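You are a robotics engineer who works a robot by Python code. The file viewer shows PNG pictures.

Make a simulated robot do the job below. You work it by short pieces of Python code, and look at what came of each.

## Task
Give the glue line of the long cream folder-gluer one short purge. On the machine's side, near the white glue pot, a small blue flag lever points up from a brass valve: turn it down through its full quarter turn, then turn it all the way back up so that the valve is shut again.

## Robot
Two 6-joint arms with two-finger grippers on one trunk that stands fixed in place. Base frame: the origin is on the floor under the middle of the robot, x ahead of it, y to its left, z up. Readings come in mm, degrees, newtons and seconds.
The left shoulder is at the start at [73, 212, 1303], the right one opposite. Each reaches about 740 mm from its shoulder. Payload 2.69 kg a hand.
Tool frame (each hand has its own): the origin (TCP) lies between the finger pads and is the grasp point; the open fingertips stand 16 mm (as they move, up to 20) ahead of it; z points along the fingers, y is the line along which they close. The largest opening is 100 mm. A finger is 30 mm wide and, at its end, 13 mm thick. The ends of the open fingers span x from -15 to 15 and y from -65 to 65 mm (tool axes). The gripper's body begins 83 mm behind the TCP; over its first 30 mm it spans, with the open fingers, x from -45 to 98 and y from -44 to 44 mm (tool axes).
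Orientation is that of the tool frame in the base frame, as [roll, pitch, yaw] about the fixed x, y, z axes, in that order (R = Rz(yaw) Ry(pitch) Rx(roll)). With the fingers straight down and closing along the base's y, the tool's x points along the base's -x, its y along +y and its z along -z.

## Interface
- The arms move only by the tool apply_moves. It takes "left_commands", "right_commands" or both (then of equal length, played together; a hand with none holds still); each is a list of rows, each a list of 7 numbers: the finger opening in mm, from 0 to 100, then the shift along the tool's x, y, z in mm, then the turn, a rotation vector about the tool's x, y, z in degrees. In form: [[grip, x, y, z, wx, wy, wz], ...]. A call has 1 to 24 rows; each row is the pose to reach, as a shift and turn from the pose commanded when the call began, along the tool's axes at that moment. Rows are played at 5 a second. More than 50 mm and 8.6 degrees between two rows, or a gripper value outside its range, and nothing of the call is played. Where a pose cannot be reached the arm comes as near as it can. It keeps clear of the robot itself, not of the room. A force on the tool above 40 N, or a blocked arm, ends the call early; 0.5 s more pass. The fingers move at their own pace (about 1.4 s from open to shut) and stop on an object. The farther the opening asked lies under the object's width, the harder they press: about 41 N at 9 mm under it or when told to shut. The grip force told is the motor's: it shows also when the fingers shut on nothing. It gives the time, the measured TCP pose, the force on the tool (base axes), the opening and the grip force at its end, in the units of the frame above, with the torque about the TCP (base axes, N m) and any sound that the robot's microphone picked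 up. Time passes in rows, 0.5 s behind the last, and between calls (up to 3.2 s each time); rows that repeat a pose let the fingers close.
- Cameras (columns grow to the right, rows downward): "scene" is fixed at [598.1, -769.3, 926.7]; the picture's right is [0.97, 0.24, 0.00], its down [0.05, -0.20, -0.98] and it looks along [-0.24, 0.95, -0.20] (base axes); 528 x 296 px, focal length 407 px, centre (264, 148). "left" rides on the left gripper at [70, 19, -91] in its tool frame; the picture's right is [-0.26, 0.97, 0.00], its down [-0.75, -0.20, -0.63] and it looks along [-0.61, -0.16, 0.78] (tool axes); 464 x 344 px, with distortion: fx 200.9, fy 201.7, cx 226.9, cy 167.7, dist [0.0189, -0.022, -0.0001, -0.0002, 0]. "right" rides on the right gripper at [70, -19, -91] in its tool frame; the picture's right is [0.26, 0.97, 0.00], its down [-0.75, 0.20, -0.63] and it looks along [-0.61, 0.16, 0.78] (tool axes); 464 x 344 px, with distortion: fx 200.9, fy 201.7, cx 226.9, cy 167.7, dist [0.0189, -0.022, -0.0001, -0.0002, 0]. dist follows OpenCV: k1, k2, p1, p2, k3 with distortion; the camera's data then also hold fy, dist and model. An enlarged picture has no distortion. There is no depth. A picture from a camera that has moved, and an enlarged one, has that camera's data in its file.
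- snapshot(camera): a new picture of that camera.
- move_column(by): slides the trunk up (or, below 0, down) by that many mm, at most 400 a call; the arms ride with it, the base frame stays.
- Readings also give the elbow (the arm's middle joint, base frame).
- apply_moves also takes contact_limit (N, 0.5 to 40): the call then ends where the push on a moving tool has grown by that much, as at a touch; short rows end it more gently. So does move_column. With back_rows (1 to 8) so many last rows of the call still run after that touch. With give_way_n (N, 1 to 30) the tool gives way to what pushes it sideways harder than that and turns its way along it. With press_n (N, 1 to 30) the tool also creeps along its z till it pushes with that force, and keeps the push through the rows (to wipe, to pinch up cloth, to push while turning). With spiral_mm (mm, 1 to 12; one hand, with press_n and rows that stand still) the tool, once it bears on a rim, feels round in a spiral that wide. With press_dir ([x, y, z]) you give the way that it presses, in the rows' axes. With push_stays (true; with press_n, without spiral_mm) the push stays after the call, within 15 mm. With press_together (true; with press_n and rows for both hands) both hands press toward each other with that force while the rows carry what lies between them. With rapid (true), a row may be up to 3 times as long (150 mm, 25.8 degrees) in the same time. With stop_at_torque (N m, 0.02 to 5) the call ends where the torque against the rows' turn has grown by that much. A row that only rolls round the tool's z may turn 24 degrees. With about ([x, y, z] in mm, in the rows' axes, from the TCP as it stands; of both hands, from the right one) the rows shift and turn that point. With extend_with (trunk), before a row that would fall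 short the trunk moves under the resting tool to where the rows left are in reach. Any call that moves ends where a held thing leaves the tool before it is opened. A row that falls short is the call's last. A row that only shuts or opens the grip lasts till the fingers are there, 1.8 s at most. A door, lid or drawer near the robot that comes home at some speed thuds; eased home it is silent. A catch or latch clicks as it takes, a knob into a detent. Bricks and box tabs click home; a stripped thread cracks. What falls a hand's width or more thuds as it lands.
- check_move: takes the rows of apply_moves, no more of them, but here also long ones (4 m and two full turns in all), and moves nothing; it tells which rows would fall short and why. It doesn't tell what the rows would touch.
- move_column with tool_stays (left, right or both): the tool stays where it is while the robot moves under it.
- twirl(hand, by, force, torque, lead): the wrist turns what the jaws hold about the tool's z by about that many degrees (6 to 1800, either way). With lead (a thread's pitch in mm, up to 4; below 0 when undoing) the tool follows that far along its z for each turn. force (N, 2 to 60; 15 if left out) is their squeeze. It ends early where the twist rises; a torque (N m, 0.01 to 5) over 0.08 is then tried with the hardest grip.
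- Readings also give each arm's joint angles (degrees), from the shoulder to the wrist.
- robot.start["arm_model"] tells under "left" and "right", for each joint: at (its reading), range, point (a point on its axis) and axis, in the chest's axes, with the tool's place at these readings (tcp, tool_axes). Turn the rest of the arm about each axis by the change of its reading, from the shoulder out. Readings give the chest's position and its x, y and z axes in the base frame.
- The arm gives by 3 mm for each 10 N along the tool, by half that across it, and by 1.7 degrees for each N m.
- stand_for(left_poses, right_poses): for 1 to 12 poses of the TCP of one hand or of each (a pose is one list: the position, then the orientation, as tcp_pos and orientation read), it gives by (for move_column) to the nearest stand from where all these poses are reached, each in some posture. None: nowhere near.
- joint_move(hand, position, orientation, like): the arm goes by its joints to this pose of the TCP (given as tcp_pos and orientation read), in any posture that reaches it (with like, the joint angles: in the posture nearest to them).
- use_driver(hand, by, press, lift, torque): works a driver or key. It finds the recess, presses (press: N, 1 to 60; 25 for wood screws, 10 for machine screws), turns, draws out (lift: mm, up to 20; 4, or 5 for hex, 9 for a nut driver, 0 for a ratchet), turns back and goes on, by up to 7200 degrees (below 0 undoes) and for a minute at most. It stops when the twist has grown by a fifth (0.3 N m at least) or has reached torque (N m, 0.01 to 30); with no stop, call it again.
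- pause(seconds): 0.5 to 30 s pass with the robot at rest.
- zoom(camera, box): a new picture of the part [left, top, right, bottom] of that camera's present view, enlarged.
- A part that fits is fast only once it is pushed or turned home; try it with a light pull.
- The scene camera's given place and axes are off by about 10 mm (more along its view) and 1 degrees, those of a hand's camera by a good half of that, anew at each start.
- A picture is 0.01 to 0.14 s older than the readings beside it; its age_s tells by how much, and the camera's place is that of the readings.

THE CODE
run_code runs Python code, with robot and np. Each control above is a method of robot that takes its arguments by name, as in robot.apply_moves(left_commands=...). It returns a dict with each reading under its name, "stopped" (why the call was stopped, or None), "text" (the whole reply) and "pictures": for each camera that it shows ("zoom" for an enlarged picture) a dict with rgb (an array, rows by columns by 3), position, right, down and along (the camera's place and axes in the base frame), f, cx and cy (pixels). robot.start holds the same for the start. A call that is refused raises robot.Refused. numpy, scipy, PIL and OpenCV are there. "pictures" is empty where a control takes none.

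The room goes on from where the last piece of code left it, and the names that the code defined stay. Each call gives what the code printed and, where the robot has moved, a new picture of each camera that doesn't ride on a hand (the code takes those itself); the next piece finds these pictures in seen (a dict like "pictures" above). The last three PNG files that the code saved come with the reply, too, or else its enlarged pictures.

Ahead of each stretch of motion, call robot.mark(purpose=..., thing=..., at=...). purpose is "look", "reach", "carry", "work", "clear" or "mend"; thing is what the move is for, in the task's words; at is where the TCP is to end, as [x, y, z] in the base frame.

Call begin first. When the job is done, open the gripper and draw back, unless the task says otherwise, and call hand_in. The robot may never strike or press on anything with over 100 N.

Request:
begin()

```text
The code runs in /workdir/runs/start0.
t: 0.0
left_tcp_pos: [371.9, 212.1, 894.6]
left_orientation: [-180.0, -0.1, 180.0]
left_ft_force: [0.3, 0.8, 0.4]
left_wrist_torque: [0.02, 0.0, 0.0]
left_grip_width: 100.0
left_finger_force: 0.1
left_joint angles: [10.2, -9.6, 0.0, 104.9, -10.1, -114.4, 0.4]
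left_elbow: [149.5, 160.5, 1026.3]
right_tcp_pos: [382.7, -363.2, 895.3]
right_orientation: [179.9, 0.0, -180.0]
right_ft_force: [0.3, 0.4, 0.2]
right_wrist_torque: [-0.02, 0.0, 0.01]
right_grip_width: 99.8
right_finger_force: 0.0
right_joint angles: [9.1, 23.5, 0.0, 101.4, 24.9, -109.1, 7.5]
right_elbow: [143.7, -326.9, 1047.4]
trunk travel left (down, up): [-860.0, 80.0]
chest position: [0.6, 0.3, 1302.0]
chest axes: [[1.0, 0.0002, -0.0001], [-0.0002, 1.0, 0.0001], [0.0001, -0.0001, 1.0]]
at 0 s; pictures: scene
```

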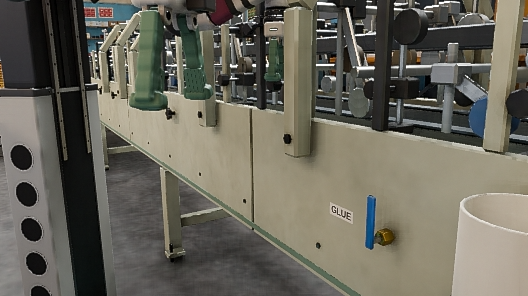

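```python
from PIL import Image
import json
def save(p,name,scale=1):
    im=Image.fromarray(p['rgb'])
    if scale!=1: im=im.resize((im.width*scale,im.height*scale),Image.LANCZOS)
    im.save(name)
print(robot.start.keys())
print({k:v for k,v in robot.start['pictures']['scene'].items() if k!='rgb'})
z=robot.zoom(camera='scene',box=[320,175,420,270])
zp=z['pictures']['zoom']; print({k:v for k,v in zp.items() if k!='rgb'}, zp['rgb'].shape)
save(zp,'z0.png')
l=robot.snapshot(camera='left')['pictures']['left']; r=robot.snapshot(camera='right')['pictures']['right']
save(l,'l0.png',2); save(r,'r0.png',2)
print({k:v for k,v in r.items() if k!='rgb'})
print(robot.start['arm_model'])
```

```text
dict_keys(['stopped', 'text', 't', 'left_tcp_pos', 'left_orientation', 'left_ft_force', 'left_wrist_torque', 'left_grip_width', 'left_finger_force', 'left_joint angles', 'left_elbow', 'right_tcp_pos', 'right_orientation', 'right_ft_force', 'right_wrist_torque', 'right_grip_width', 'right_finger_force', 'right_joint angles', 'right_elbow', 'trunk travel left (down, up)', 'chest position', 'chest axes', 'pictures', 'arm_model'])
{'position': array([ 598.1, -769.3,  926.7]), 'right': array([0.9697, 0.2442, 0.    ]), 'down': array([ 0.0496, -0.1968, -0.9792]), 'along': array([-0.2392,  0.9495, -0.2029]), 'f': 406.6, 'cx': 264.0, 'cy': 148.0, 'age_s': 0.061}
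{'position': array([ 598.1, -769.3,  926.7]), 'right': array([0.9697, 0.2442, 0.    ]), 'down': array([ 0.0496, -0.1968, -0.9792]), 'along': array([-0.2392,  0.9495, -0.2029]), 'f': 1267.0, 'cx': -66.3, 'cy': -84.1, 'age_s': 0.061} (296, 528, 3)
{'position': array([ 312.7, -381.7,  985.9]), 'right': array([-2.588e-01,  9.659e-01,  6.000e-04]), 'down': array([0.7507, 0.2007, 0.6294]), 'along': array([ 0.6078,  0.1634, -0.7771]), 'f': 200.9, 'cx': 226.9, 'cy': 167.7, 'fy': 201.7, 'dist': array([ 0.0189, -0.022 , -0.0001, -0.0002,  0.    ]), 'model': 'radial', 'age_s': 0.042}
{'left': {'at': [10.19, -9.6, 0.0, 104.87, -10.11, -114.39, 0.42], 'range': [[-66.0, 170.0], [-23.0, 147.0], [0.0, 0.0], [2.0, 144.0], [-164.0, 164.0], [-115.0, 115.0], [-172.0, 172.0]], 'point': [[69.9, 148.1, 0.1], [73.2, 212.3, 0.3], [86.8, 197.5, -83.6], [145.8, 161.7, -274.8], [225.5, 156.2, -268.3], [371.7, 212.1, -202.2], [371.7, 212.1, -257.2]], 'axis': [[0.0, -0.9554, -0.2954], [0.9842, -0.0523, 0.1691], [0.0, 0.0, 0.0], [-0.0797, -0.9839, 0.16], [-0.9107, 0.0066, -0.4131], [-0.0073, -1.0, 0.0001], [-0.0001, 0.0001, 1.0]], 'slides': [False, False, False, False, False, False, False], 'tcp': [371.7, 212.0, -407.2], 'tool_axes': [[-1.0, 0.0, -0.0001], [0.0, 1.0, -0.0001], [0.0001, -0.0001, -1.0]]}, 'right': {'at': [9.06, 23.52, 0.0, 101.43, 24.88, -109.08, 7.53], 'range': [[-66.0, 170.0], [-23.0, 147.0], [0.0, 0.0], [2.0, 144.0], [-164.0, 164.0], [-115.0, 115.0], [-172.0, 172.0]], 'point': [[69.9, -147.9, 0.1], [72.8, -212.1, 0.3], [86.4, -246.2, -77.8], [145.1, -324.6, -255.9], [225.3, -325.6, -254.9], [382.7, -362.2, -202.5], [382.7, -362.2, -257.5]], 'axis': [[0.0, -0.9553, 0.2956], [-0.9875, -0.0466, -0.1506], [0.0, 0.0, 0.0], [-0.0174, -0.9173, 0.3978], [0.9369, 0.124, 0.3269], [0.1311, -0.9914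, 0.0002], [0.0001, -0.0002, -1.0]], 'slides': [False, False, False, False, False, False, False], 'tcp': [382.7, -362.2, -407.5], 'tool_axes': [[-1.0, -0.0001, -0.0001], [-0.0001, 1.0, -0.0002], [0.0001, -0.0002, -1.0]]}}
at 0 s; pictures: z0.png, l0.png, r0.png
```

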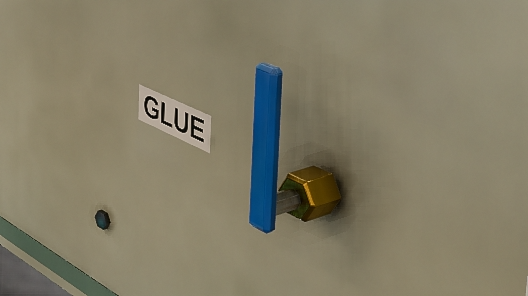

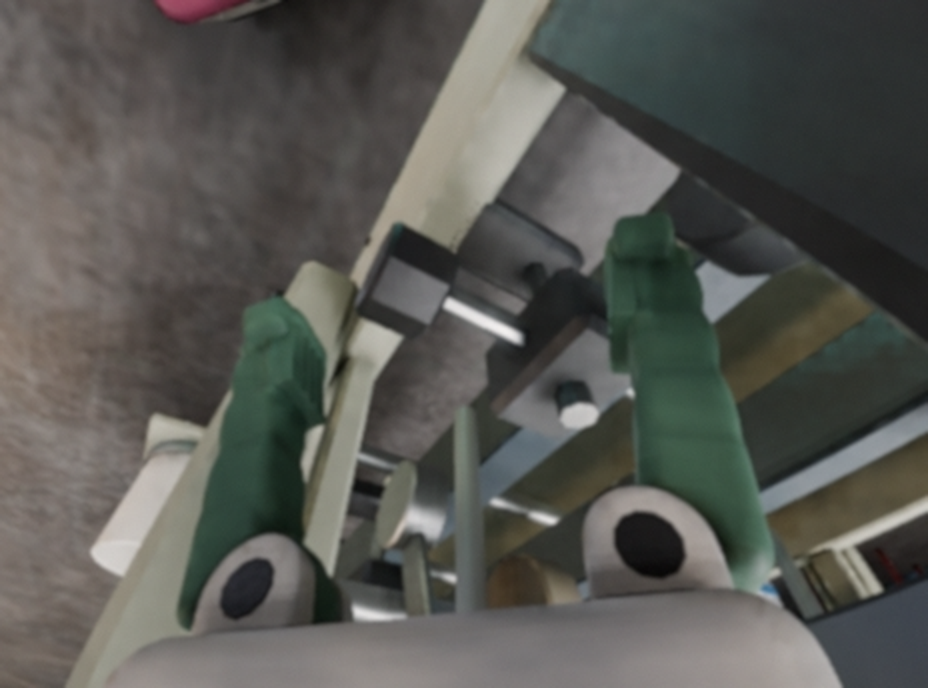

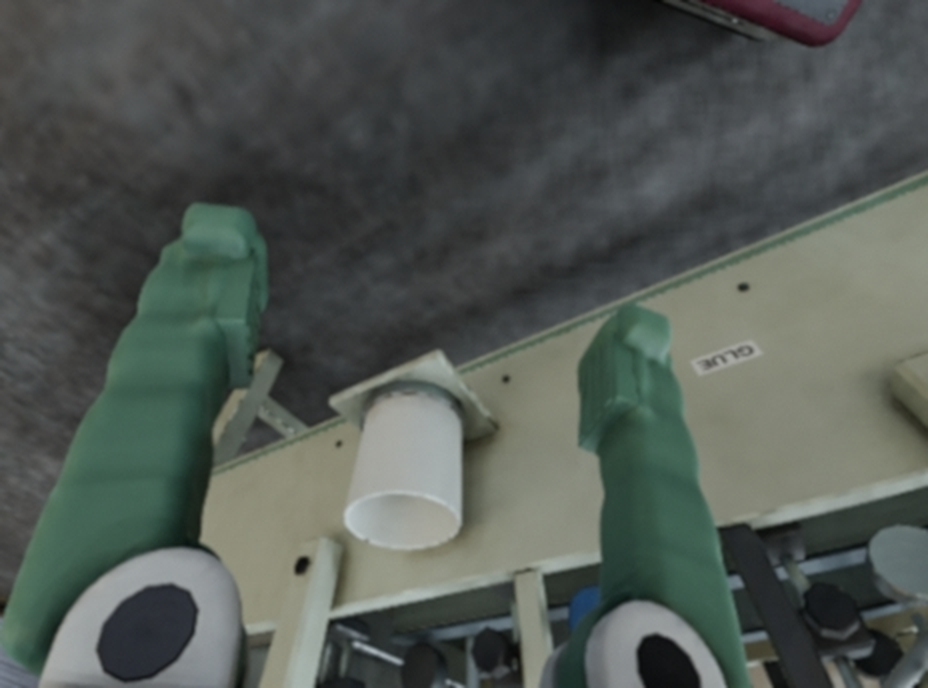

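```python
import cv2
from scipy.spatial.transform import Rotation as Rot
def ray(p,u,v):
    if 'dist' in p and p.get('dist') is not None:
        K=np.array([[p['f'],0,p['cx']],[0,p.get('fy',p['f']),p['cy']],[0,0,1]])
        x,y=cv2.undistortPoints(np.array([[[u,v]]],float),K,np.array(p['dist']))[0,0]
    else:
        x=(u-p['cx'])/p['f']; y=(v-p['cy'])/p.get('fy',p['f'])
    d=np.array(p['right'])*x+np.array(p['down'])*y+np.array(p['along'])
    return np.array(p['position'],float), d/np.linalg.norm(d)
def tri(*rays):
    A=np.zeros((3,3));b=np.zeros(3)
    for o,d in rays:
        M=np.eye(3)-np.outer(d,d);A+=M;b+=M@o
    X=np.linalg.solve(A,b)
    return X,[float(np.linalg.norm((X-o)-d*((X-o)@d))) for o,d in rays]
def proj(p,X):
    d=np.array(X,float)-p['position']
    c=np.array([d@p['right'],d@p['down'],d@p['along']])
    x,y=c[0]/c[2],c[1]/c[2]
    if 'dist' in p and p.get('dist') is not None:
        k1,k2,p1,p2,k3=p['dist'];r2=x*x+y*y
        s=1+k1*r2+k2*r2*r2+k3*r2**3
        x,y=x*s+2*p1*x*y+p2*(r2+2*x*x),y*s+p1*(r2+2*y*y)+2*p2*x*y
    return np.array([p['f']*x+p['cx'],p.get('fy',p['f'])*y+p['cy']])
rz=robot.zoom(camera='right',box=[280,110,420,214])['pictures']['zoom']
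save(rz,'rz.png',2)
print({k:v for k,v in rz.items() if k!='rgb'},rz['rgb'].shape)
s0=robot.snapshot(camera='scene')['pictures']['scene']
save(s0,'s0.png',3)
save(zp,'z0.png',2)
```

```text
{'position': array([ 312.7, -381.7,  985.9]), 'right': array([-2.588e-01,  9.659e-01,  6.000e-04]), 'down': array([0.7507, 0.2007, 0.6294]), 'along': array([ 0.6078,  0.1634, -0.7771]), 'f': 661.9, 'cx': -174.7, 'cy': 192.8, 'age_s': 0.042} (348, 464, 3)
at 0 s; pictures: rz.png, s0.png, z0.png
```

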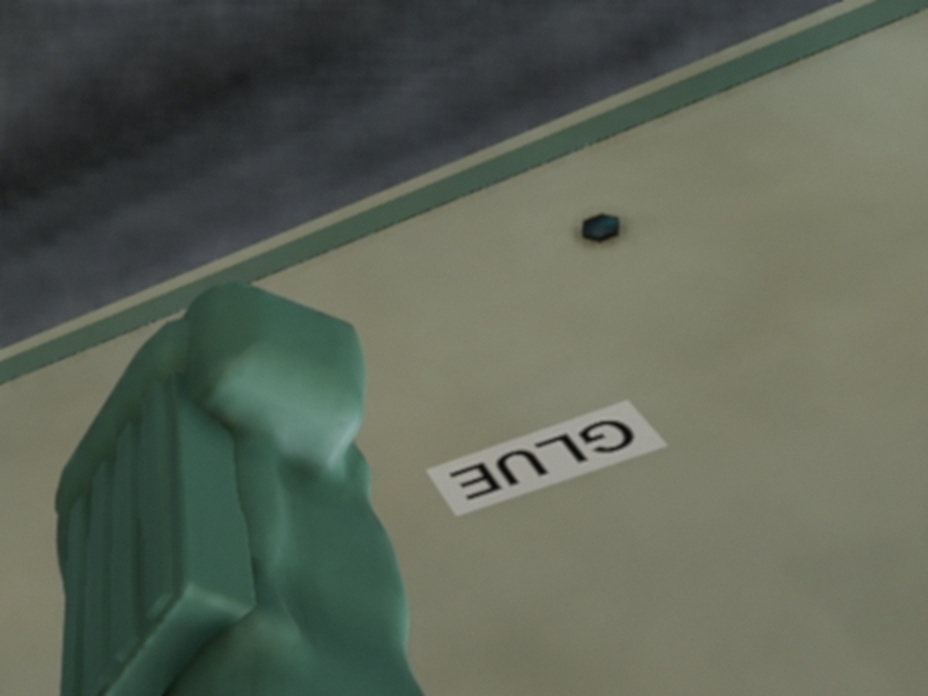

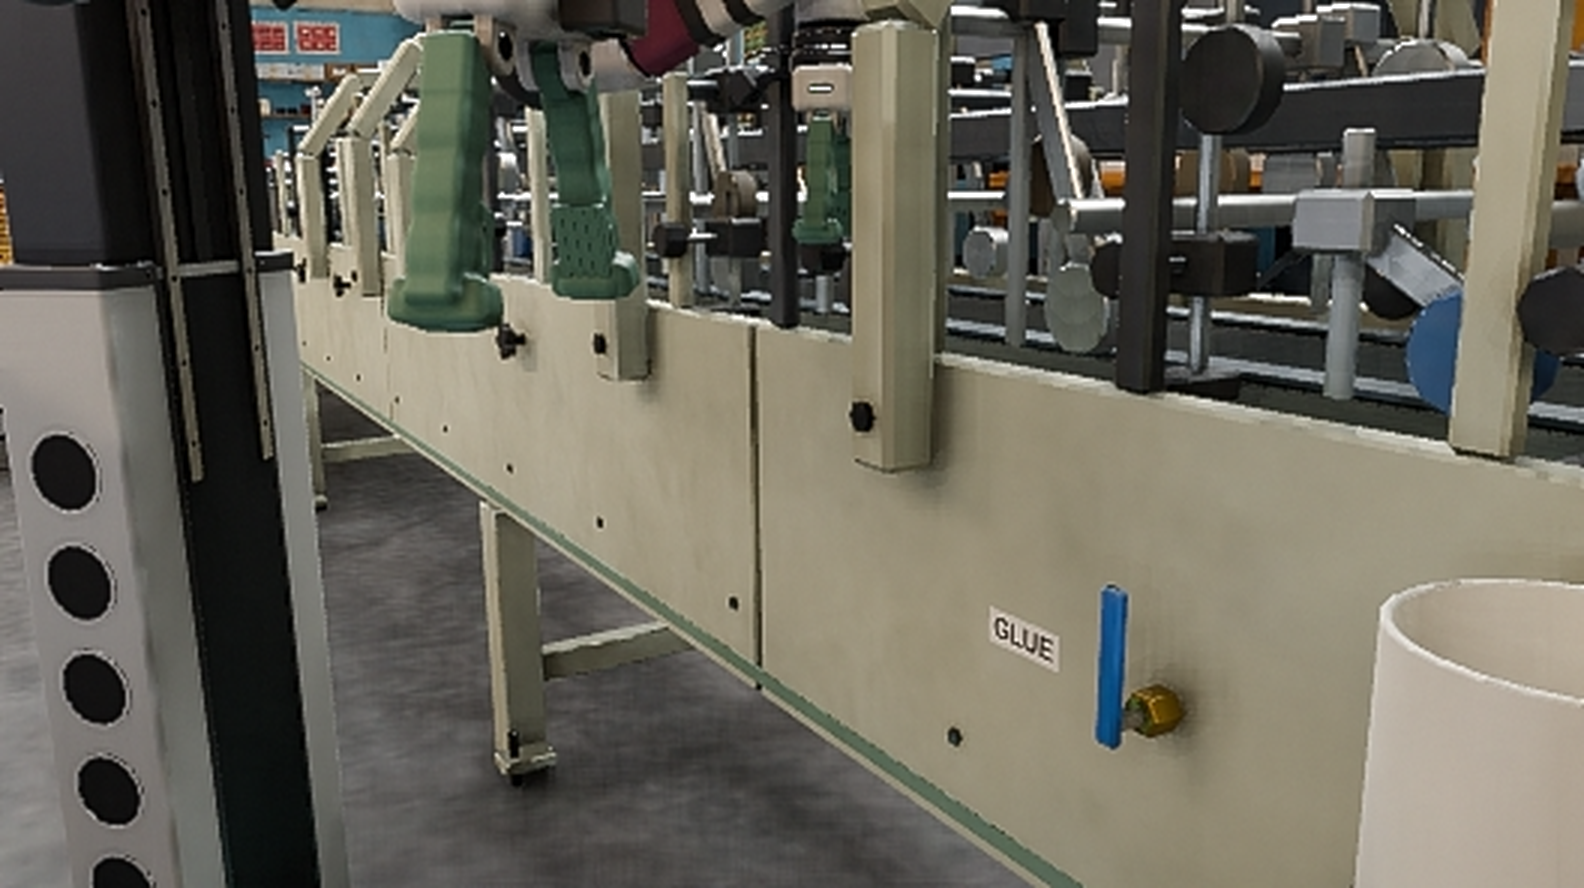

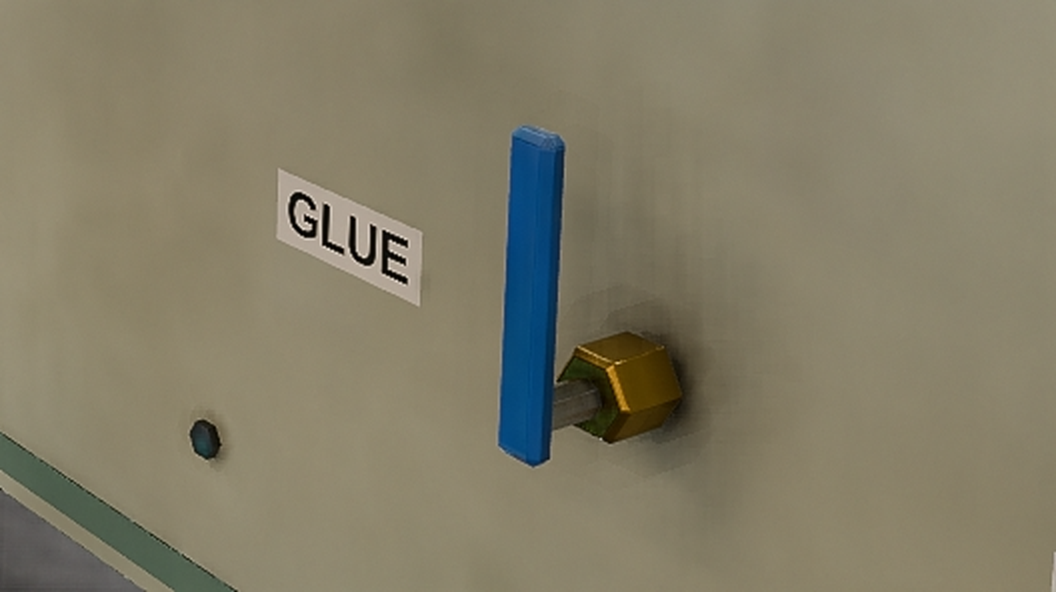

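```python
pairs={'TL':((278,168),(667,445)),'TR':((422,231),(457,516)),'BR':((420,306),(426,469)),'BL':((276,238),(628,400)),'screw':((205,439),(600,227))}
P={}
for k,(a,b) in pairs.items():
    X,e=tri(ray(zp,a[0]/2,a[1]/2),ray(rz,b[0]/2,b[1]/2)); P[k]=X; print(k,X.round(1),np.round(e,1))
# horizontal lines: direction of panel via top edge and green stripe
def line_dir(p,a,b):
    n=np.cross(ray(p,*a)[1],ray(p,*b)[1]); d=np.cross(n,[0,0,1]); d/=np.linalg.norm(d); 
    if d[1]<0: d=-d
    return d,np.degrees(np.arctan2(d[1],d[0]))
print(line_dir(s0,(940/3,355/3),(1584/3,466/3)))
print(line_dir(s0,(480/3,487/3),(1080/3,884/3)))
print(line_dir(rz,(0,385/2),(928/2,10/2)))
print(line_dir(r,(330/2,612/2),(928/2,474/2)))
print(line_dir(r,(214/2,470/2),(928/2,178/2)))
```

```text
TL [528.4  56.2 634.9] [7.8 7.8]
TR [578.2   4.6 635.8] [7.7 7.7]
BR [578.2   4.6 610.4] [8.1 8.1]
BL [528.3  56.5 609.8] [7.9 7.9]
screw [502.2  80.5 521.7] [9.1 9.1]
(array([-0.7303369 ,  0.68308712,  0.        ]), np.float64(136.9146453381433))
(array([-0.71314823,  0.70101326,  0.        ]), np.float64(135.49164502819883))
(array([-0.70229207,  0.71188893, -0.        ]), np.float64(134.61118730273768))
(array([-0.69606036,  0.71798327, -0.        ]), np.float64(134.11177422630178))
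(array([-0.69938995,  0.7147403 , -0.        ]), np.float64(134.37808034878154))
at 0 s; pictures: none, as the robot has not moved
```

```python
ang=np.radians(134.7)
t=np.array([np.cos(ang),np.sin(ang),0]) # along panel, to robot's left
n=np.array([np.sin(ang),-np.cos(ang),0]) # into the panel
print(t,n)
d0=np.mean([P[k]@n for k in P]); print(d0,[round(P[k]@n,1) for k in P])
def hit(rr,d):
    o,v=rr; return o+v*(d-o@n)/(v@n)
for nm,uv in {'base':(645,380),'hexfront':(590,396),'stem_end':(530,412),'levtop':(535,134),'levbot':(524,456)}.items():
    print(nm)
    for off in (0,15,20,30,40,45,50):
        X=hit(ray(zp,uv[0]/2,uv[1]/2),d0-off); print('  ',off,X.round(1),round(X@t,1))
for dy in (-57,57):
    print(proj(s0,[382.7,-363.2+dy,879.3])*3)
for dy in (-57,57):
    print(proj(s0,[371.9,212.1+dy,878.6])*3)
# pot
for nm,uv in {'pot_top':(404,520),'shelf1':(330,401),'shelf2':(440,351),'shelf3':(497,428)}.items():
    o,v=ray(r,uv[0]/2,uv[1]/2); print(nm,v, hit((o,v),d0), hit((o,v),d0-80))
z2=robot.zoom(camera='scene',box=[350,190,410,255])['pictures']['zoom'];save(z2,'z2.png',2)
z3=robot.zoom(camera='scene',box=[110,20,310,130])['pictures']['zoom'];save(z3,'z3.png',2)
```

```text
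[-0.7033947   0.71079947  0.        ] [0.71079947 0.7033947  0.        ]
414.51200922350415 [np.float64(415.1), np.float64(414.3), np.float64(414.2), np.float64(415.3), np.float64(413.7)]
base
   0 [647.7 -65.2 629.3] -501.9
   15 [646.3 -85.1 637.7] -515.0
   20 [645.8 -91.7 640.5] -519.4
   30 [ 644.9 -105.   646.1] -528.2
   40 [ 643.9 -118.3  651.7] -537.0
   45 [ 643.5 -124.9  654.5] -541.4
   50 [ 643.  -131.5  657.3] -545.8
hexfront
   0 [633.7 -51.1 616.7] -482.1
   15 [632.7 -71.4 625.5] -495.8
   20 [632.4 -78.2 628.4] -500.4
   30 [631.7 -91.7 634.3] -509.5
   40 [ 631.  -105.2  640.1] -518.7
   45 [ 630.7 -112.   643. ] -523.2
   50 [ 630.4 -118.8  646. ] -527.8
stem_end
   0 [617.6 -34.8 602.7] -459.2
   15 [617.1 -55.6 611.9] -473.5
   20 [616.9 -62.5 614.9] -478.3
   30 [616.5 -76.3 621. ] -487.9
   40 [616.1 -90.2 627.2] -497.5
   45 [616.  -97.1 630.2] -502.3
   50 [ 615.8 -104.   633.3] -507.1
levtop
   0 [614.6 -31.8 688.6] -454.9
   15 [614.2 -52.6 695.4] -469.4
   20 [614.  -59.6 697.6] -474.2
   30 [613.7 -73.5 702.1] -483.9
   40 [613.4 -87.4 706.6] -493.6
   45 [613.2 -94.4 708.8] -498.4
   50 [ 613.1 -101.3  711.1] -503.2
levbot
   0 [616.6 -33.8 588. ] -457.8
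   15 [616.1 -54.6 597.5] -472.2
   20 [615.9 -61.5 600.7] -477.0
   30 [615.6 -75.4 607.1] -486.6
   40 [615.2 -89.3 613.5] -496.2
   45 [615.  -96.2 616.7] -501.0
   50 [ 614.9 -103.1  619.9] -505.8
[407.9167625  341.55772041]
[558.72318741 309.05767426]
[800.28112372 254.80618237]
[831.77334499 248.24553152]
pot_top [ 0.88807235  0.12265206 -0.44303947] [ 882.94972678 -302.9425601   701.41513912] [ 783.93316237 -316.61778124  750.81229308]
shelf1 [ 0.76434714 -0.09540164 -0.63770838] [1052.22912322 -474.00399324  368.89773807] [ 923.81935882 -457.97658654  476.03228166]
shelf2 [ 0.64485598  0.13780505 -0.75177824] [ 847.74027265 -267.36244928  362.14578898] [ 754.83737918 -287.21570115  470.45272209]
shelf3 [ 0.72913567  0.30359683 -0.61334342] [ 771.74227515 -190.56440627  599.75710312] [ 692.03546098 -223.7526551   666.80587356]
at 0 s; pictures: z2.png, z3.png
```

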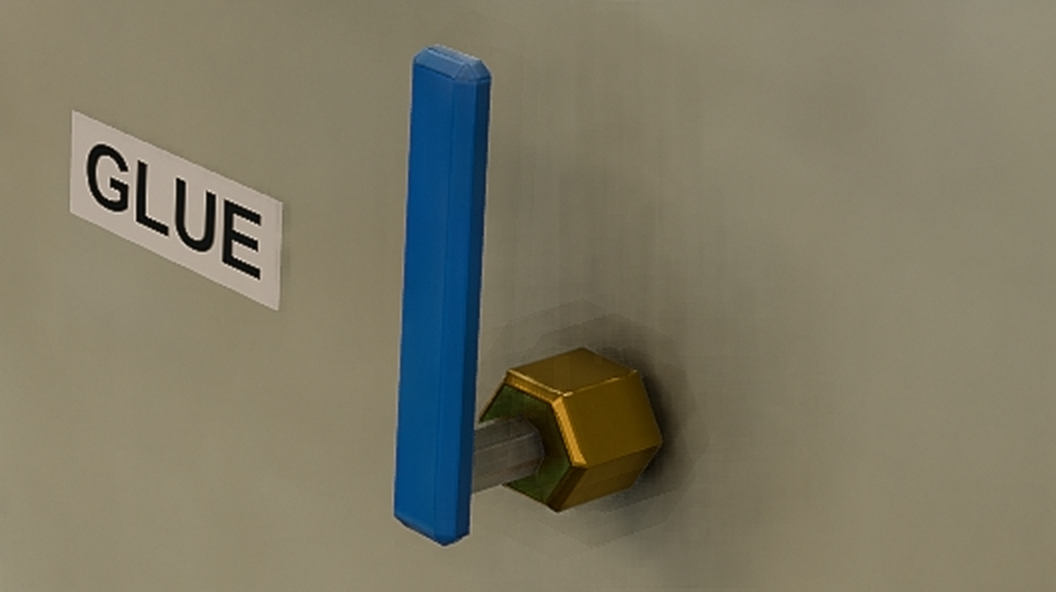

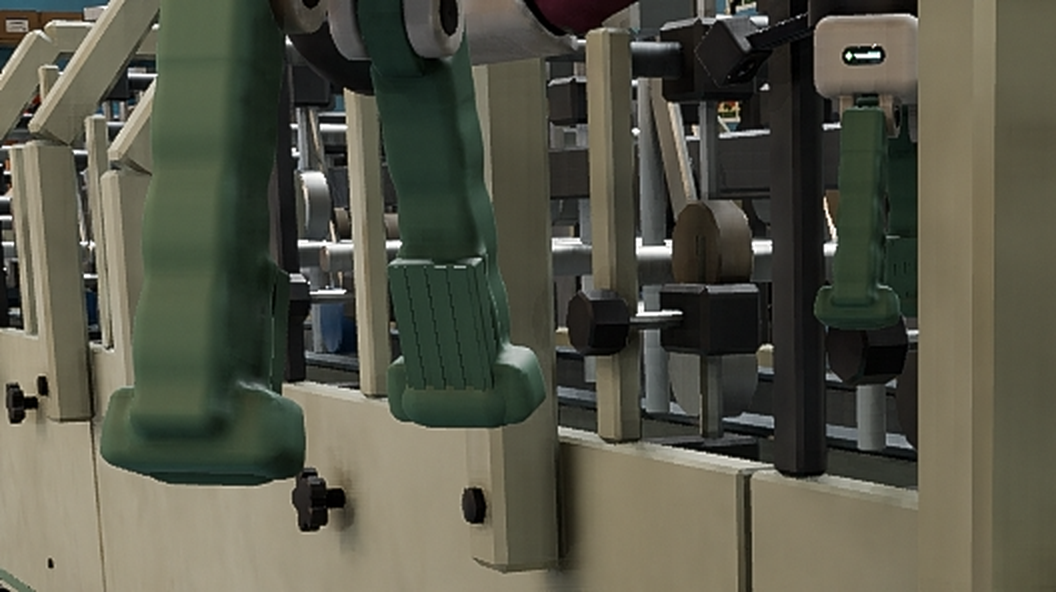

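```python
from scipy.optimize import least_squares
def adj(p,x):
    q=dict(p); R=Rot.from_rotvec(np.radians(x[3:6])).as_matrix()
    q['position']=np.array(p['position'])+x[:3]
    for k in ('right','down','along'): q[k]=R@np.array(p[k])
    return q
known=[([382.7,-363.2-57,879.3],z3,(203/2,478/2)),([382.7,-363.2+57,879.3],z3,(467/2,425/2)),([371.9,212.1-57,878.6],z3,(858/2,328/2))]
def res(x):
    xs,xr=x[:6],x[6:12]; out=list(xs[:3]/8)+list(xs[3:]/0.7)+list(xr[:3]/4)+list(xr[3:]/0.5)
    a=x[12]; d=x[13]; tt=np.array([np.cos(a),np.sin(a),0]); nn=np.array([np.sin(a),-np.cos(a),0])
    for X,p,uv in known: out+=list((proj(adj(p,xs),X)-uv)/3)
    def h(rr): o,v=rr; return o+v*(d-o@nn)/(v@nn)
    for k,(u,v) in pairs.items():
        out+=list((h(ray(adj(zp,xs),u[0]/2,u[1]/2))-h(ray(adj(rz,xr),v[0]/2,v[1]/2)))/2)
    for p,xx,u,v in [(s0,xs,(940/3,355/3),(1584/3,466/3)),(s0,xs,(480/3,487/3),(1080/3,884/3)),(rz,xr,(0,385/2),(928/2,10/2)),(r,xr,(330/2,612/2),(928/2,474/2)),(r,xr,(214/2,470/2),(928/2,178/2))]:
        out.append((line_dir(adj(p,xx),u,v)[1]-np.degrees(a))/0.4)
    return np.array(out)
sol=least_squares(res,np.r_[np.zeros(12),ang,d0]); x=sol.x; print(x.round(2),np.degrees(x[12]),sol.cost)
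xs,xr=x[:6],x[6:12]; ang=x[12]; d0=x[13]
t=np.array([np.cos(ang),np.sin(ang),0]); n=np.array([np.sin(ang),-np.cos(ang),0])
def tnz(X): X=np.array(X,float); return np.array([X@t,d0-X@n,X[2]]).round(1)
for nm,uv,offs in [('hexfront',(531,447),(18,20,22,24)),('hexback',(602,425),(0,)),('levtop',(452,58),(40,45,50)),('levbot',(433,528),(40,45,50))]:
    for off in offs:
        X=hit(ray(adj(z2,xs),uv[0]/2,uv[1]/2),d0-off); print(nm,X.round(1),tnz(X))
for nm,uv,off in [('post1 bot R',(930,462),0),('post1 bot corner',(892,471),40),('post1 bot L',(855,462),40),('post1 top',(892,25),40),('post2 botR',(648,377),0),('post2 L',(597,375),40),('black1',(783,325),-10),('cream small',(680,305),-10),('black2',(1140,390),-10),('cream3',(1487,455),-10),('knob',(670,240),20),('starknob',(505,342),30)]:
    X=hit(ray(adj(s0,xs),uv[0]/3,uv[1]/3),d0-off); print(nm,X.round(1),tnz(X))
print('left tcp',tnz([371.9,212.1,894.6]),'left elbow',tnz([149.5,160.5,1026.3]),'right',tnz([382.7,-363.2,895.3]))
for nm,uv in {'shelf3':(497,428)}.items():
    print(nm,tnz(hit(ray(adj(r,xr),uv[0]/2,uv[1]/2),d0)))
z4=robot.zoom(camera='scene',box=[200,0,360,90])['pictures']['zoom'];save(z4,'z4.png',2)
```

```text
[-1.0920e+01 -2.7600e+00 -5.3400e+00 -2.8000e-01  8.2000e-01  1.5000e-01
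 -1.0000e-01  1.2000e-01 -1.4300e+00 -2.1000e-01 -1.7000e-01  2.6000e-01
  2.3600e+00  3.9442e+02] 135.08152470851886 4.6733320076581775
hexfront [616.  -82.6 618.4] [-494.5   18.   618.4]
hexfront [615.8 -85.3 619.6] [-496.3   20.   619.6]
hexfront [615.7 -88.  620.8] [-498.2   22.   620.8]
hexfront [615.6 -90.8 622. ] [-500.   24.  622.]
hexback [629.4 -70.6 619. ] [-495.6   -0.   619. ]
levtop [598.2 -96.  699.6] [-491.4   40.   699.6]
levtop [ 598.1 -103.   701.8] [-496.2   45.   701.8]
levtop [ 598.  -109.9  704.1] [-501.1   50.   704.1]
levbot [598.3 -96.  606.2] [-491.5   40.   606.2]
levbot [ 598.2 -103.   609.4] [-496.3   45.   609.4]
levbot [ 598.  -109.9  612.7] [-501.1   50.   612.7]
post1 bot R [468.   90.4 726.1] [-267.6    0.   726.1]
post1 bot corner [446.   55.8 726.4] [-276.4   40.   726.4]
post1 bot L [412.7  89.  724.2] [-229.4   40.   724.2]
post1 top [ 445.4   56.4 1025.9] [-275.5   40.  1025.9]
post2 botR [116.2 441.2 727.6] [229.3   0.  727.6]
post2 L [ 56.  444.7 727.9] [274.3  40.  727.9]
black1 [315.2 256.8 805.8] [-41.8 -10.  805.8]
cream small [168.7 402.9 808.4] [165.  -10.  808.4]
black2 [608.8 -36.  803.1] [-456.5  -10.   803.1]
cream3 [ 754.5 -181.3  800.9] [-662.3  -10.   800.9]
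knob [179.8 349.4 875.8] [119.4  20.  875.8]
starknob [-184.1  698.2  729. ] [623.3  30.  729. ]
left tcp [-113.6  -18.4  894.6] left elbow [   7.5  175.2 1026.3] right [-527.5  381.4  895.3]
shelf3 [-673.8    0.   612.6]
at 0 s; pictures: z4.png
```

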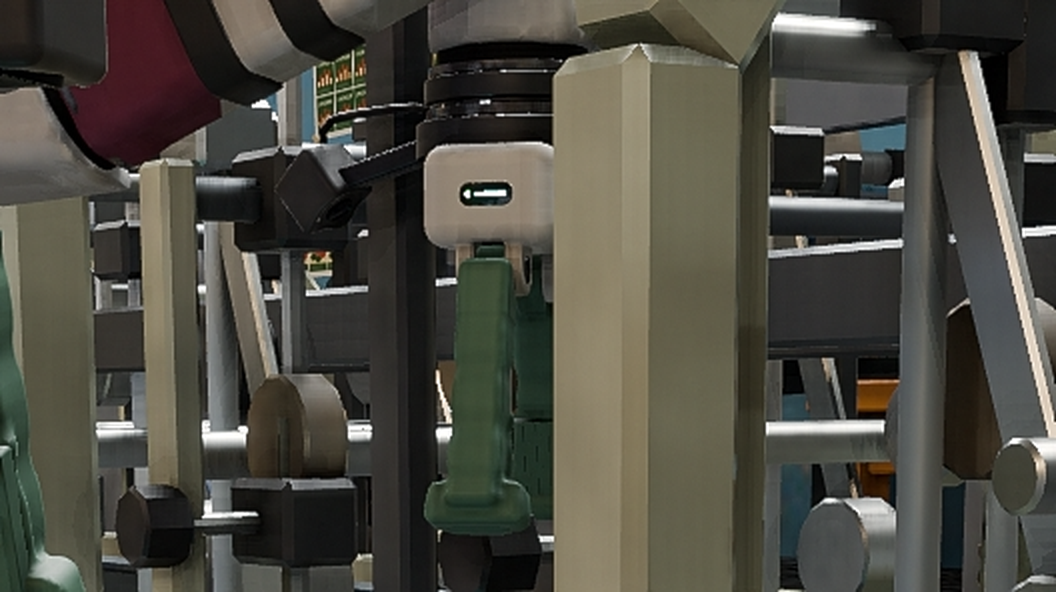

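```python
def hitz(rr,z):
    o,v=rr; return o+v*(z-o[2])/v[2]
print('left cam',l['position'],tnz(l['position']))
for nm,uv,zz in [('post base corner',(527,52),805),('post base corner2',(566,88),805),('panel outer top edge',(486,2),805),('panel outer top edge',(372,235),805),('knob a',(398,225),865),('knob b',(455,260),865),('knob c',(415,335),865),('knob d',(358,305),865),('cream small top',(320,285),850)]:
    X=hitz(ray(l,uv[0]/2,uv[1]/2),zz); print(nm,X.round(1),tnz(X))
for uv in [(527,52),(700,165),(928,310),(566,88),(760,225),(928,345),(552,2)]:
    o,v=ray(l,uv[0]/2,uv[1]/2); print(uv,np.degrees(np.arctan2(v[1],v[0])).round(1),v.round(3))
for nm,uv,off in [('black L',(370,300),0),('black R',(437,300),0),('black L',(370,300),-25),('black R',(437,300),-25),('knob top',(490,528),0),('knob',(490,560),0)]:
    X=hit(ray(adj(z4,xs),uv[0]/2,uv[1]/2),d0-off); print(nm,X.round(1),tnz(X))
def W(tt,off,z): return t*tt+n*(d0-off)+np.array([0,0,z])
Rg=np.column_stack([[0,0,-1],t,n])
def pose(p,R): return [float(v) for v in np.r_[p,Rot.from_matrix(R).as_euler('xyz',degrees=True)]]
C=W(-496,45,619); rad=58
def arc(a):
    Q=Rot.from_rotvec(n*np.radians(a)).as_matrix(); return C+Q@np.array([0,0,rad]),Q@Rg
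poses=[pose(W(-496,160,677),Rg)]+[pose(*arc(a)) for a in (-95,-45,0,45,95)]
print(np.round(poses,1))
print(robot.stand_for(right_poses=poses))
save(robot.zoom(camera='left',box=[150,0,464,235])['pictures']['zoom'],'lz.png',2)
```

```text
left cam [302.2 230.7 984.8] [-51.1  17.7 984.8]
post base corner [321.2 253.5 805. ] [-48.4 -11.9 805. ]
post base corner2 [336.4 266.3 805. ] [-50.1 -31.7 805. ]
panel outer top edge [303.5 242.  805. ] [-44.    8.8 805. ]
panel outer top edge [373.1 171.4 805. ] [-143.2    9.5  805. ]
knob a [348.5 200.4 865. ] [-105.3    6.5  865. ]
knob b [364.8 214.5 865. ] [-106.9  -15.1  865. ]
knob c [391.8 191.5 865. ] [-142.2  -17.8  865. ]
knob d [373.3 176.1 865. ] [-140.     6.2  865. ]
cream small top [369.6 158.7 850. ] [-149.7   21.1  850. ]
(527, 52) 50.2 [ 0.104  0.125 -0.987]
(700, 165) 48.8 [ 0.361  0.412 -0.837]
(928, 310) 49.4 [ 0.556  0.648 -0.521]
(566, 88) 46.2 [ 0.183  0.191 -0.964]
(760, 225) 46.4 [ 0.466  0.488 -0.738]
(928, 345) 46.8 [ 0.598  0.637 -0.486]
(552, 2) 78.0 [ 0.039  0.182 -0.983]
black L [306.1 251.8 965.4] [-39.    0.  965.4]
black R [341.4 216.5 963.3] [-88.9   0.  963.3]
black L [292.7 300.4 967.5] [  4.8 -25.  967.5]
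black R [329.8 263.5 965.2] [-47.5 -25.  965.2]
knob top [366.4 191.7 881. ] [-124.1    0.   881. ]
knob [366.2 191.8 869.4] [-123.9    0.   869.4]
solution.py:74: UserWarning: Gimbal lock detected. Setting third angle to zero since it is not possible to uniquely determine all angles.
[[ 516.7 -184.2  677.   -45.1   90.     0. ]
 [ 557.   -62.   613.9  -90.    -5.   -44.9]
 [ 568.9  -73.8  660.   -90.    45.   -44.9]
 [ 598.  -102.8  677.   -45.1   90.     0. ]
 [ 627.  -131.8  660.    90.    45.   135.1]
 [ 638.9 -143.6  613.9   90.    -5.   135.1]]
{'stopped': None, 'text': 'by: -600.0', 'by': -600.0, 'pictures': {}}
at 0 s; pictures: scene, lz.png
```

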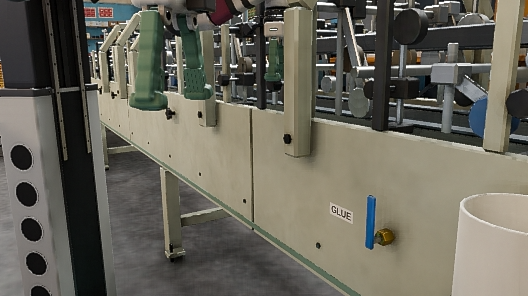

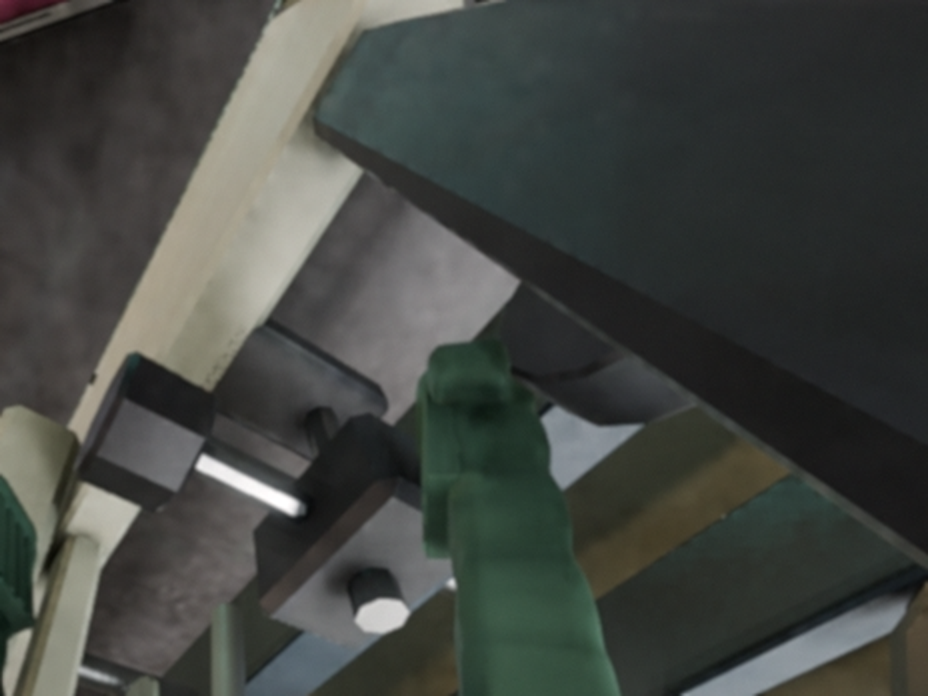

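```python
AM=robot.start['arm_model']
def fk(side,q,chest):
    m=AM[side]; Rr=np.eye(3); pp=np.zeros(3); pts=[]
    for i in range(7):
        a=np.array(m['axis'][i],float); p0=np.array(m['point'][i],float)
        pts.append(Rr@p0+pp+chest)
        if np.linalg.norm(a)<.1: continue
        Q=Rot.from_rotvec(a/np.linalg.norm(a)*np.radians(q[i]-m['at'][i])).as_matrix()
        pp=Rr@(p0-Q@p0)+pp; Rr=Rr@Q
    return Rr@np.array(m['tcp'])+pp+chest, Rr@np.array(m['tool_axes']).T, pts
idx=[0,1,3,4,5,6]
def ik(side,p,R,chest,q0):
    m=AM[side]; lo=np.array([m['range'][i][0] for i in idx]); hi=np.array([m['range'][i][1] for i in idx])
    def f(v):
        q=np.zeros(7); q[idx]=v; a,B,_=fk(side,q,chest)
        return np.r_[a-p,200*Rot.from_matrix(B@R.T).as_rotvec()]
    s=least_squares(f,np.clip(np.array(q0,float)[idx],lo+.01,hi-.01),bounds=(lo,hi))
    q=np.zeros(7); q[idx]=s.x; return q,np.linalg.norm(s.fun)
np.set_printoptions(suppress=True,linewidth=160)
for D in (400,450,500,550,600):
    ch=np.array([0.6,0.3,1302-D]); print('D',D)
    q,e=ik('right',W(-496,160,677),Rg,ch,[10,20,0,100,20,-20,0]); print(' pre',q.round(0),round(e,1),tnz(fk('right',q,ch)[2][3]))
    qg,e=ik('right',*arc(0),ch,q); print(' g',qg.round(0),round(e,1))
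    for sg in (-1,1):
        q=qg
        for a in (30,60,93):
            q,e=ik('right',*arc(sg*a),ch,q); print('  ',sg*a,q.round(0),round(e,1))
for zz in (150,250,350):
    print(zz,hitz(ray(l,95,11),zz).round(0),hitz(ray(r,410,22),zz).round(0))
```

```text
D 400
 pre [  5.  26.   0. 112.  87. -40. -51.] 0.0 [-325.6  545.5  646.8]
 g [ 21.   9.   0.  95.  72. -44. -52.] 0.0
   -30 [ 17.   4.   0. 100.  66. -46. -82.] 0.0
   -60 [  14.    0.    0.   99.   66.  -46. -117.] 0.0
   -93 [  13.   -0.    0.   94.   72.  -44. -159.] 0.0
   30 [ 25.  14.   0.  87.  81. -43. -29.] 0.0
   60 [ 28.  17.   0.  75.  92. -42. -10.] 0.0
   93 [ 31.  18.   0.  62. 104. -44.   8.] 0.0
D 450
 pre [  7.  29.   0. 120.  78. -41. -36.] 0.0 [-340.8  547.2  605.1]
 g [ 23.   9.   0. 103.  63. -48. -40.] 0.0
   -30 [ 20.   4.   0. 107.  58. -50. -70.] 0.0
   -60 [  16.   -1.    0.  108.   57.  -50. -105.] 0.0
   -93 [  14.   -2.    0.  104.   61.  -48. -145.] 0.0
   30 [ 26.  14.   0.  95.  71. -45. -15.] 0.0
   60 [ 28.  17.   0.  86.  81. -43.   6.] 0.0
   93 [ 29.  18.   0.  77.  90. -43.  27.] 0.0
D 500
 pre [ 10.  33.   0. 126.  71. -42. -22.] 0.0 [-363.   546.5  568.7]
 g [ 27.  10.   0. 108.  57. -52. -29.] 0.0
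   -30 [ 23.   4.   0. 113.  52. -55. -59.] 0.0
   -60 [ 20.  -1.   0. 114.  50. -55. -94.] 0.0
   -93 [  16.   -3.    0.  112.   53.  -53. -134.] 0.0
   30 [ 29.  15.   0. 101.  65. -48.  -3.] 0.0
   60 [ 30.  18.   0.  94.  73. -45.  19.] 0.0
   93 [ 30.  18.   0.  87.  80. -44.  42.] 0.0
D 550
 pre [ 15.  37.   0. 130.  67. -43.  -9.] 0.0 [-390.4  544.3  539.3]
 g [ 32.  12.   0. 112.  53. -56. -19.] 0.0
   -30 [ 29.   6.   0. 117.  47. -59. -50.] 0.0
   -60 [ 25.  -0.   0. 119.  45. -61. -84.] 0.0
   -93 [  21.   -3.    0.  117.   47.  -58. -124.] 0.0
   30 [ 33.  17.   0. 106.  60. -51.   7.] 0.0
   60 [ 33.  20.   0.  99.  67. -48.  30.] 0.0
   93 [ 32.  20.   0.  94.  73. -46.  54.] 0.0
D 600
 pre [ 20.  43.   0. 132.  64. -44.   2.] 0.0 [-419.7  541.4  518. ]
 g [ 37.  15.   0. 115.  51. -60. -11.] 0.0
   -30 [ 35.   9.   0. 120.  45. -64. -41.] 0.0
   -60 [ 31.   2.   0. 122.  42. -66. -75.] 0.0
   -93 [  26.   -1.    0.  122.   42.  -64. -114.] 0.0
   30 [ 38.  20.   0. 108.  57. -55.  15.] 0.0
   60 [ 38.  22.   0. 102.  63. -51.  39.] 0.0
   93 [ 36.  22.   0.  99.  67. -49.  65.] 0.0
150 [ 205. -191.  150.] [189. 233. 150.]
250 [ 216. -141.  250.] [204. 160. 250.]
350 [228. -90. 350.] [218.  86. 350.]
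at 0 s; pictures: none, as the robot has not moved
```

```python
def RfromO(o): return Rot.from_euler('xyz',o,degrees=True).as_matrix()
def rows_from(p0,R0,path,grips):
    if np.isscalar(grips): grips=[grips]*len(path)
    return [[float(g)]+[float(v) for v in R0.T@(np.array(p)-p0)]+[float(v) for v in np.degrees(Rot.from_matrix(R0.T@R).as_rotvec())] for (p,R),g in zip(path,grips)]
st=robot.start
pR0=np.array(st['right_tcp_pos']);RR0=RfromO(st['right_orientation'])
pL0=np.array(st['left_tcp_pos']);RL0=RfromO(st['left_orientation'])
up=np.array([0,0,400.])
for sg in (-1,1):
    path=[(W(-496,160,677)+up,Rg)]+[(arc(sg*a)[0]+up,arc(sg*a)[1]) for a in (0,30,60,95)]
    print(robot.check_move(right_commands=rows_from(pR0,RR0,path,50))['text'])
ch=np.array([0.6,0.3,1302.])
for tt,off,zz,tilt in [(-125,30,912,4),(-130,90,915,8),(-130,160,915,10),(-130,160,880,0),(-130,160,915,15),(-100,160,900,10),(-160,180,915,10),(-130,140,915,10)]:
    R=Rot.from_rotvec([0,-np.radians(tilt),0]).as_matrix()@RL0
    q,e=ik('left',W(tt,off,zz),R,ch,st['left_joint angles']); pts=fk('left',q,ch)[2]
    print((tt,off,zz,tilt),W(tt,off,zz).round(0),q.round(0),round(e,1),'elb',pts[3].round(0),'wr',pts[5].round(0),tnz(pts[5]))
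    print('    ',robot.check_move(left_commands=rows_from(pL0,RL0,[(W(tt,off,zz),R)],100))['text'])
```

```text
every row is in reach
every row is in reach
(-125, 30, 912, 4) [346. 170. 912.] [   5.  -23.    0.  112.  -24. -112.   -7.] 3.9 elb [ 119.   99. 1040.] wr [ 335.  174. 1116.] [-114.    34.4 1116.3]
     left hand would fall short: row 1 (row 1: the arm would meet the robot's body; short by 51.0 mm and 4.0 degrees; no clear posture reaches the last pose from here; it does with the tool turned by [-15.0, 0.0, -1.0] degrees about the base axes; with extend_with the robot looks for a place from which the rows are in reach)
(-130, 90, 915, 8) [307. 124. 915.] [   1.  -23.    0.  118.  -16. -115.   -8.] 52.1 elb [ 102.  100. 1038.] wr [ 315.  189. 1111.] [ -89.7   38.7 1111.5]
     left hand would fall short: row 1 (row 1: the arm would meet the robot's body; short by 108.0 mm and 7.0 degrees; no clear posture reaches the last pose from here; it does with the tool turned by [-30.0, 0.0, -4.0] degrees about the base axes; with extend_with the robot looks for a place from which the rows are in reach)
(-130, 160, 915, 10) [258.  74. 915.] [  -8.  -23.    0.  125.   -4. -115.   -9.] 102.0 elb [  64.  101. 1036.] wr [ 277.  206. 1091.] [ -50.1   53.1 1090.9]
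     left hand would fall short: row 1 (row 1: the arm would meet the robot's body; short by 178.0 mm and 10.0 degrees; no clear posture reaches the last pose from here; with extend_with the robot looks for a place from which the rows are in reach)
(-130, 160, 880, 0) [258.  74. 880.] [  -2.  -23.    0.  109.   -9. -115.   -3.] 85.6 elb [  89.  101. 1036.] wr [ 318.  177. 1059.] [ -99.8   44.3 1059.4]
     left hand would fall short: row 1 (row 1: the arm would meet the robot's body; short by 177.0 mm and 0.0 degrees; no clear posture reaches the last pose from here; with extend_with the robot looks for a place from which the rows are in reach)
(-130, 160, 915, 15) [258.  74. 915.] [ -11.  -23.    0.  129.   -1. -113.  -12.] 106.1 elb [  53.  101. 1036.] wr [ 260.  214. 1095.] [ -33.3   59.  1094.6]
     left hand would fall short: row 1 (row 1: the arm would meet the robot's body; short by 178.0 mm and 15.0 degrees; no clear posture reaches the last pose from here; it does with the tool turned by [-29.0, 0.0, -8.0] degrees about the base axes; with extend_with the robot looks for a place from which the rows are in reach)
(-100, 160, 900, 10) [236.  95. 900.] [ -14.  -23.    0.  128.   -4. -113.  -13.] 91.8 elb [  38.  100. 1038.] wr [ 246.  217. 1084.] [ -21.2   66.6 1084.2]
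     left hand would fall short: row 1 (row 1: the arm would meet the robot's body; short by 176.0 mm and 10.0 degrees; no clear posture reaches the last pose from here; with extend_with the robot looks for a place from which the rows are in reach)
(-160, 180, 915, 10) [265.  39. 915.] [  -4.  -23.    0.  118.   -1. -115.   -5.] 122.1 elb [  83.  101. 1036.] wr [ 304.  191. 1081.] [ -80.4   43.9 1081.5]
     left hand would fall short: row 1 (row 1: the arm would meet the robot's body; short by 202.0 mm and 10.0 degrees; no clear posture reaches the last pose from here; with extend_with the robot looks for a place from which the rows are in reach)
(-130, 140, 915, 10) [272.  88. 915.] [  -5.  -23.    0.  123.   -7. -115.   -9.] 88.5 elb [  75.  101. 1036.] wr [ 287.  202. 1098.] [ -60.7   48.4 1097.5]
     left hand would fall short: row 1 (row 1: the arm would meet the robot's body; short by 158.0 mm and 10.0 degrees; no clear posture reaches the last pose from here; with extend_with the robot looks for a place from which the rows are in reach)
at 0 s; pictures: scene
```

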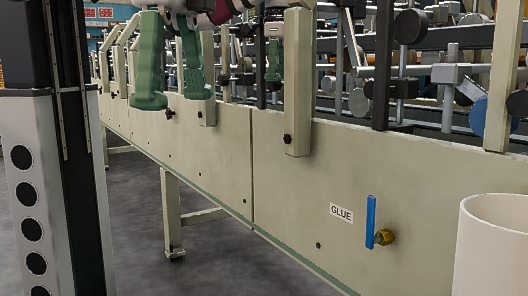

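```python
qL0=np.array(st['left_joint angles'])
def jpath(q0,q1,N): return [q0+(np.array(q1,float)-q0)*s for s in np.linspace(0,1,N+1)[1:]]
for q1 in ([10,-11,0,105,-10,-114,0],[10,-13,0,105,-10,-114,0],[10,-15,0,105,-10,-114,0],[0,-10,0,110,-10,-110,0],[-10,-10,0,115,-10,-110,0],[-20,-10,0,120,-10,-105,0],[-35,-8,0,125,-10,-95,0],[-35,-4,0,125,-10,-95,0],[-35,-4,0,125,-40,-95,0],[-35,-4,0,125,20,-95,0]):
    qs=jpath(qL0,q1,4); path=[fk('left',q,ch)[:2] for q in qs]
    p,R,pts=fk('left',qs[-1],ch)
    print(q1,'tcp',p.round(0),tnz(p),'wr',pts[5].round(0),tnz(pts[5]),'elb',pts[3].round(0),'z',R[:,2].round(2))
    print('    ',robot.check_move(left_commands=rows_from(pL0,RL0,path,100))['text'][:200])
```

```text
[10, -11, 0, 105, -10, -114, 0] tcp [372. 201. 894.] [-121.4  -10.8  894. ] wr [ 371.  207. 1099.] [-116.9  -14.  1098.9] elb [ 145.  155. 1028.] z [ 0.   -0.03 -1.  ]
     left hand would fall short: row 4 (row 4: the arm would meet the robot's body; short by 4.0 mm and 1.0 degrees; the last pose is in reach with the trunk moved by 50.0 mm; with extend_with the robot lo
[10, -13, 0, 105, -10, -114, 0] tcp [371. 185. 894.] [-131.9    0.9  894.1] wr [ 371.  198. 1099.] [-122.8   -7.6 1098.8] elb [ 144.  145. 1030.] z [ 0.   -0.06 -1.  ]
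     left hand would fall short: row 2, 3, 4 (row 2: the arm would meet the robot's body; short by 7.0 mm and 1.0 degrees; no clear posture reaches the last pose from here; it does with the tool turned by 
[10, -15, 0, 105, -10, -114, 0] tcp [370. 170. 895.] [-142.4   12.7  894.8] wr [ 370.  189. 1099.] [-128.6   -1.1 1098.9] elb [ 143.  136. 1033.] z [ 0.   -0.09 -1.  ]
     left hand would fall short: row 1, 2, 3, 4 (row 1: the arm would meet the robot's body; short by 5.0 mm and 1.0 degrees; no clear posture reaches the last pose from here; it does with the tool turned 
[0, -10, 0, 110, -10, -110, 0] tcp [324. 227. 867.] [-69.5   4.9 867.1] wr [ 325.  229. 1072.] [ -68.6    2.6 1072. ] elb [  98.  163. 1019.] z [-0.   -0.01 -1.  ]
     every row is in reach
[-10, -10, 0, 115, -10, -110, 0] tcp [258. 242. 849.] [-12.1  40.7 849.2] wr [ 276.  244. 1053.] [ -22.9   26.9 1053.4] elb [  50.  163. 1018.] z [-0.08 -0.01 -1.  ]
     every row is in reach
[-20, -10, 0, 120, -10, -105, 0] tcp [208. 258. 839.] [ 34.7  64.8 839.2] wr [ 225.  256. 1044.] [  21.9   54.4 1043.5] elb [   2.  161. 1026.] z [-0.08  0.01 -1.  ]
     every row is in reach
[-35, -8, 0, 125, -10, -95, 0] tcp [131. 292. 833.] [113.5  95.1 832.6] wr [ 148.  274. 1036.] [  88.4   96.2 1036.1] elb [ -67.  162. 1050.] z [-0.08  0.09 -0.99]
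     left hand would fall short: row 4 (row 4: the arm would meet the robot's body; short by 28.0 mm and 2.0 degrees; another posture of the arm reaches the last pose; with extend_with the robot looks for 
[-35, -4, 0, 125, -10, -95, 0] tcp [129. 316. 837.] [132.   79.4 837.1] wr [ 147.  286. 1039.] [  97.3   88.2 1038.9] elb [ -72.  182. 1050.] z [-0.09  0.15 -0.98]
     every row is in reach
[-35, -4, 0, 125, -40, -95, 0] tcp [109. 398. 908.] [203.5  35.4 907.8] wr [ 149.  273. 1066.] [  87.5   95.6 1065.7] elb [ -72.  182. 1050.] z [-0.19  0.61 -0.77]
     every row is in reach
[-35, -4, 0, 125, 20, -95, 0] tcp [152. 211. 818.] [ 41.2 137.9 817.8] wr [ 149.  283. 1010.] [  94.4   88.9 1009.6] elb [ -72.  182. 1050.] z [ 0.02 -0.35 -0.94]
     every row is in reach
at 0 s; pictures: scene
```

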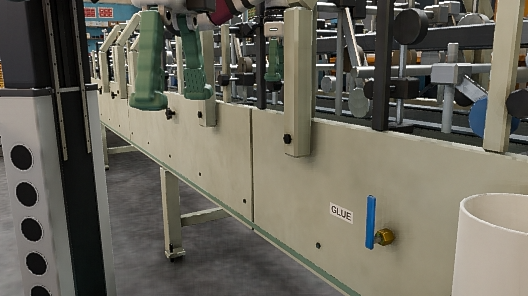

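```python
from scipy.spatial.transform import Slerp
def ease(N,k=3):
    w=np.array([min(1,(i+1)/(k+0.),(N-i)/(k+0.)) for i in range(N)]); return np.cumsum(w)/w.sum()
def line(p0,R0,p1,R1,N,k=3):
    s=ease(N,k); sl=Slerp([0,1],Rot.from_matrix([R0,R1]))
    return [(p0+(p1-p0)*u, sl(min(u,1)).as_matrix()) for u in s],s
p1=W(-496,170,677)+up
path,s=line(pR0,RR0,p1,Rg,15)
rows=rows_from(pR0,RR0,path,100-50*s)
c=robot.check_move(right_commands=rows); print(c['text'])
if c['text'].startswith('every row'):
    robot.mark(purpose='reach',thing='blue flag lever',at=[float(v) for v in p1])
    o=robot.apply_moves(right_commands=rows); print(o['text'])
    cmdR=(p1,Rg)
    r1=robot.snapshot(camera='right')['pictures']['right']
    Image.fromarray(r1['rgb'][::-1,::-1]).resize((1392,1032),Image.LANCZOS).save('r1.png')
```

```text
every row is in reach
t: 3.9
left_tcp_pos: [371.9, 211.9, 894.6]
left_orientation: [-180.0, -0.1, 180.0]
left_ft_force: [-0.2, 0.0, 0.3]
left_wrist_torque: [0.0, 0.02, -0.02]
left_grip_width: 100.0
left_finger_force: 0.0
left_joint angles: [10.2, -9.6, 0.0, 104.8, -10.1, -114.4, 0.4]
left_elbow: [149.5, 160.5, 1026.3]
right_tcp_pos: [509.8, -191.2, 1076.0]
right_orientation: [-42.2, 89.8, 2.9]
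right_ft_force: [0.5, 0.5, -0.3]
right_wrist_torque: [-0.01, 0.01, 0.03]
right_grip_width: 54.3
right_finger_force: 0.0
right_joint angles: [3.6, 27.7, 0.0, 112.4, 89.3, -39.3, -52.2]
right_elbow: [117.3, -345.4, 1050.6]
right joints allow a turn about the tool's z of: [220.0, -120.0]
trunk travel left (down, up): [-860.0, 80.0]
chest position: [0.5, 0.2, 1302.0]
chest axes: [[1.0, 0.0, -0.0001], [0.0, 1.0, 0.0001], [0.0001, -0.0001, 1.0]]
at 4 s; pictures: scene, r1.png
```

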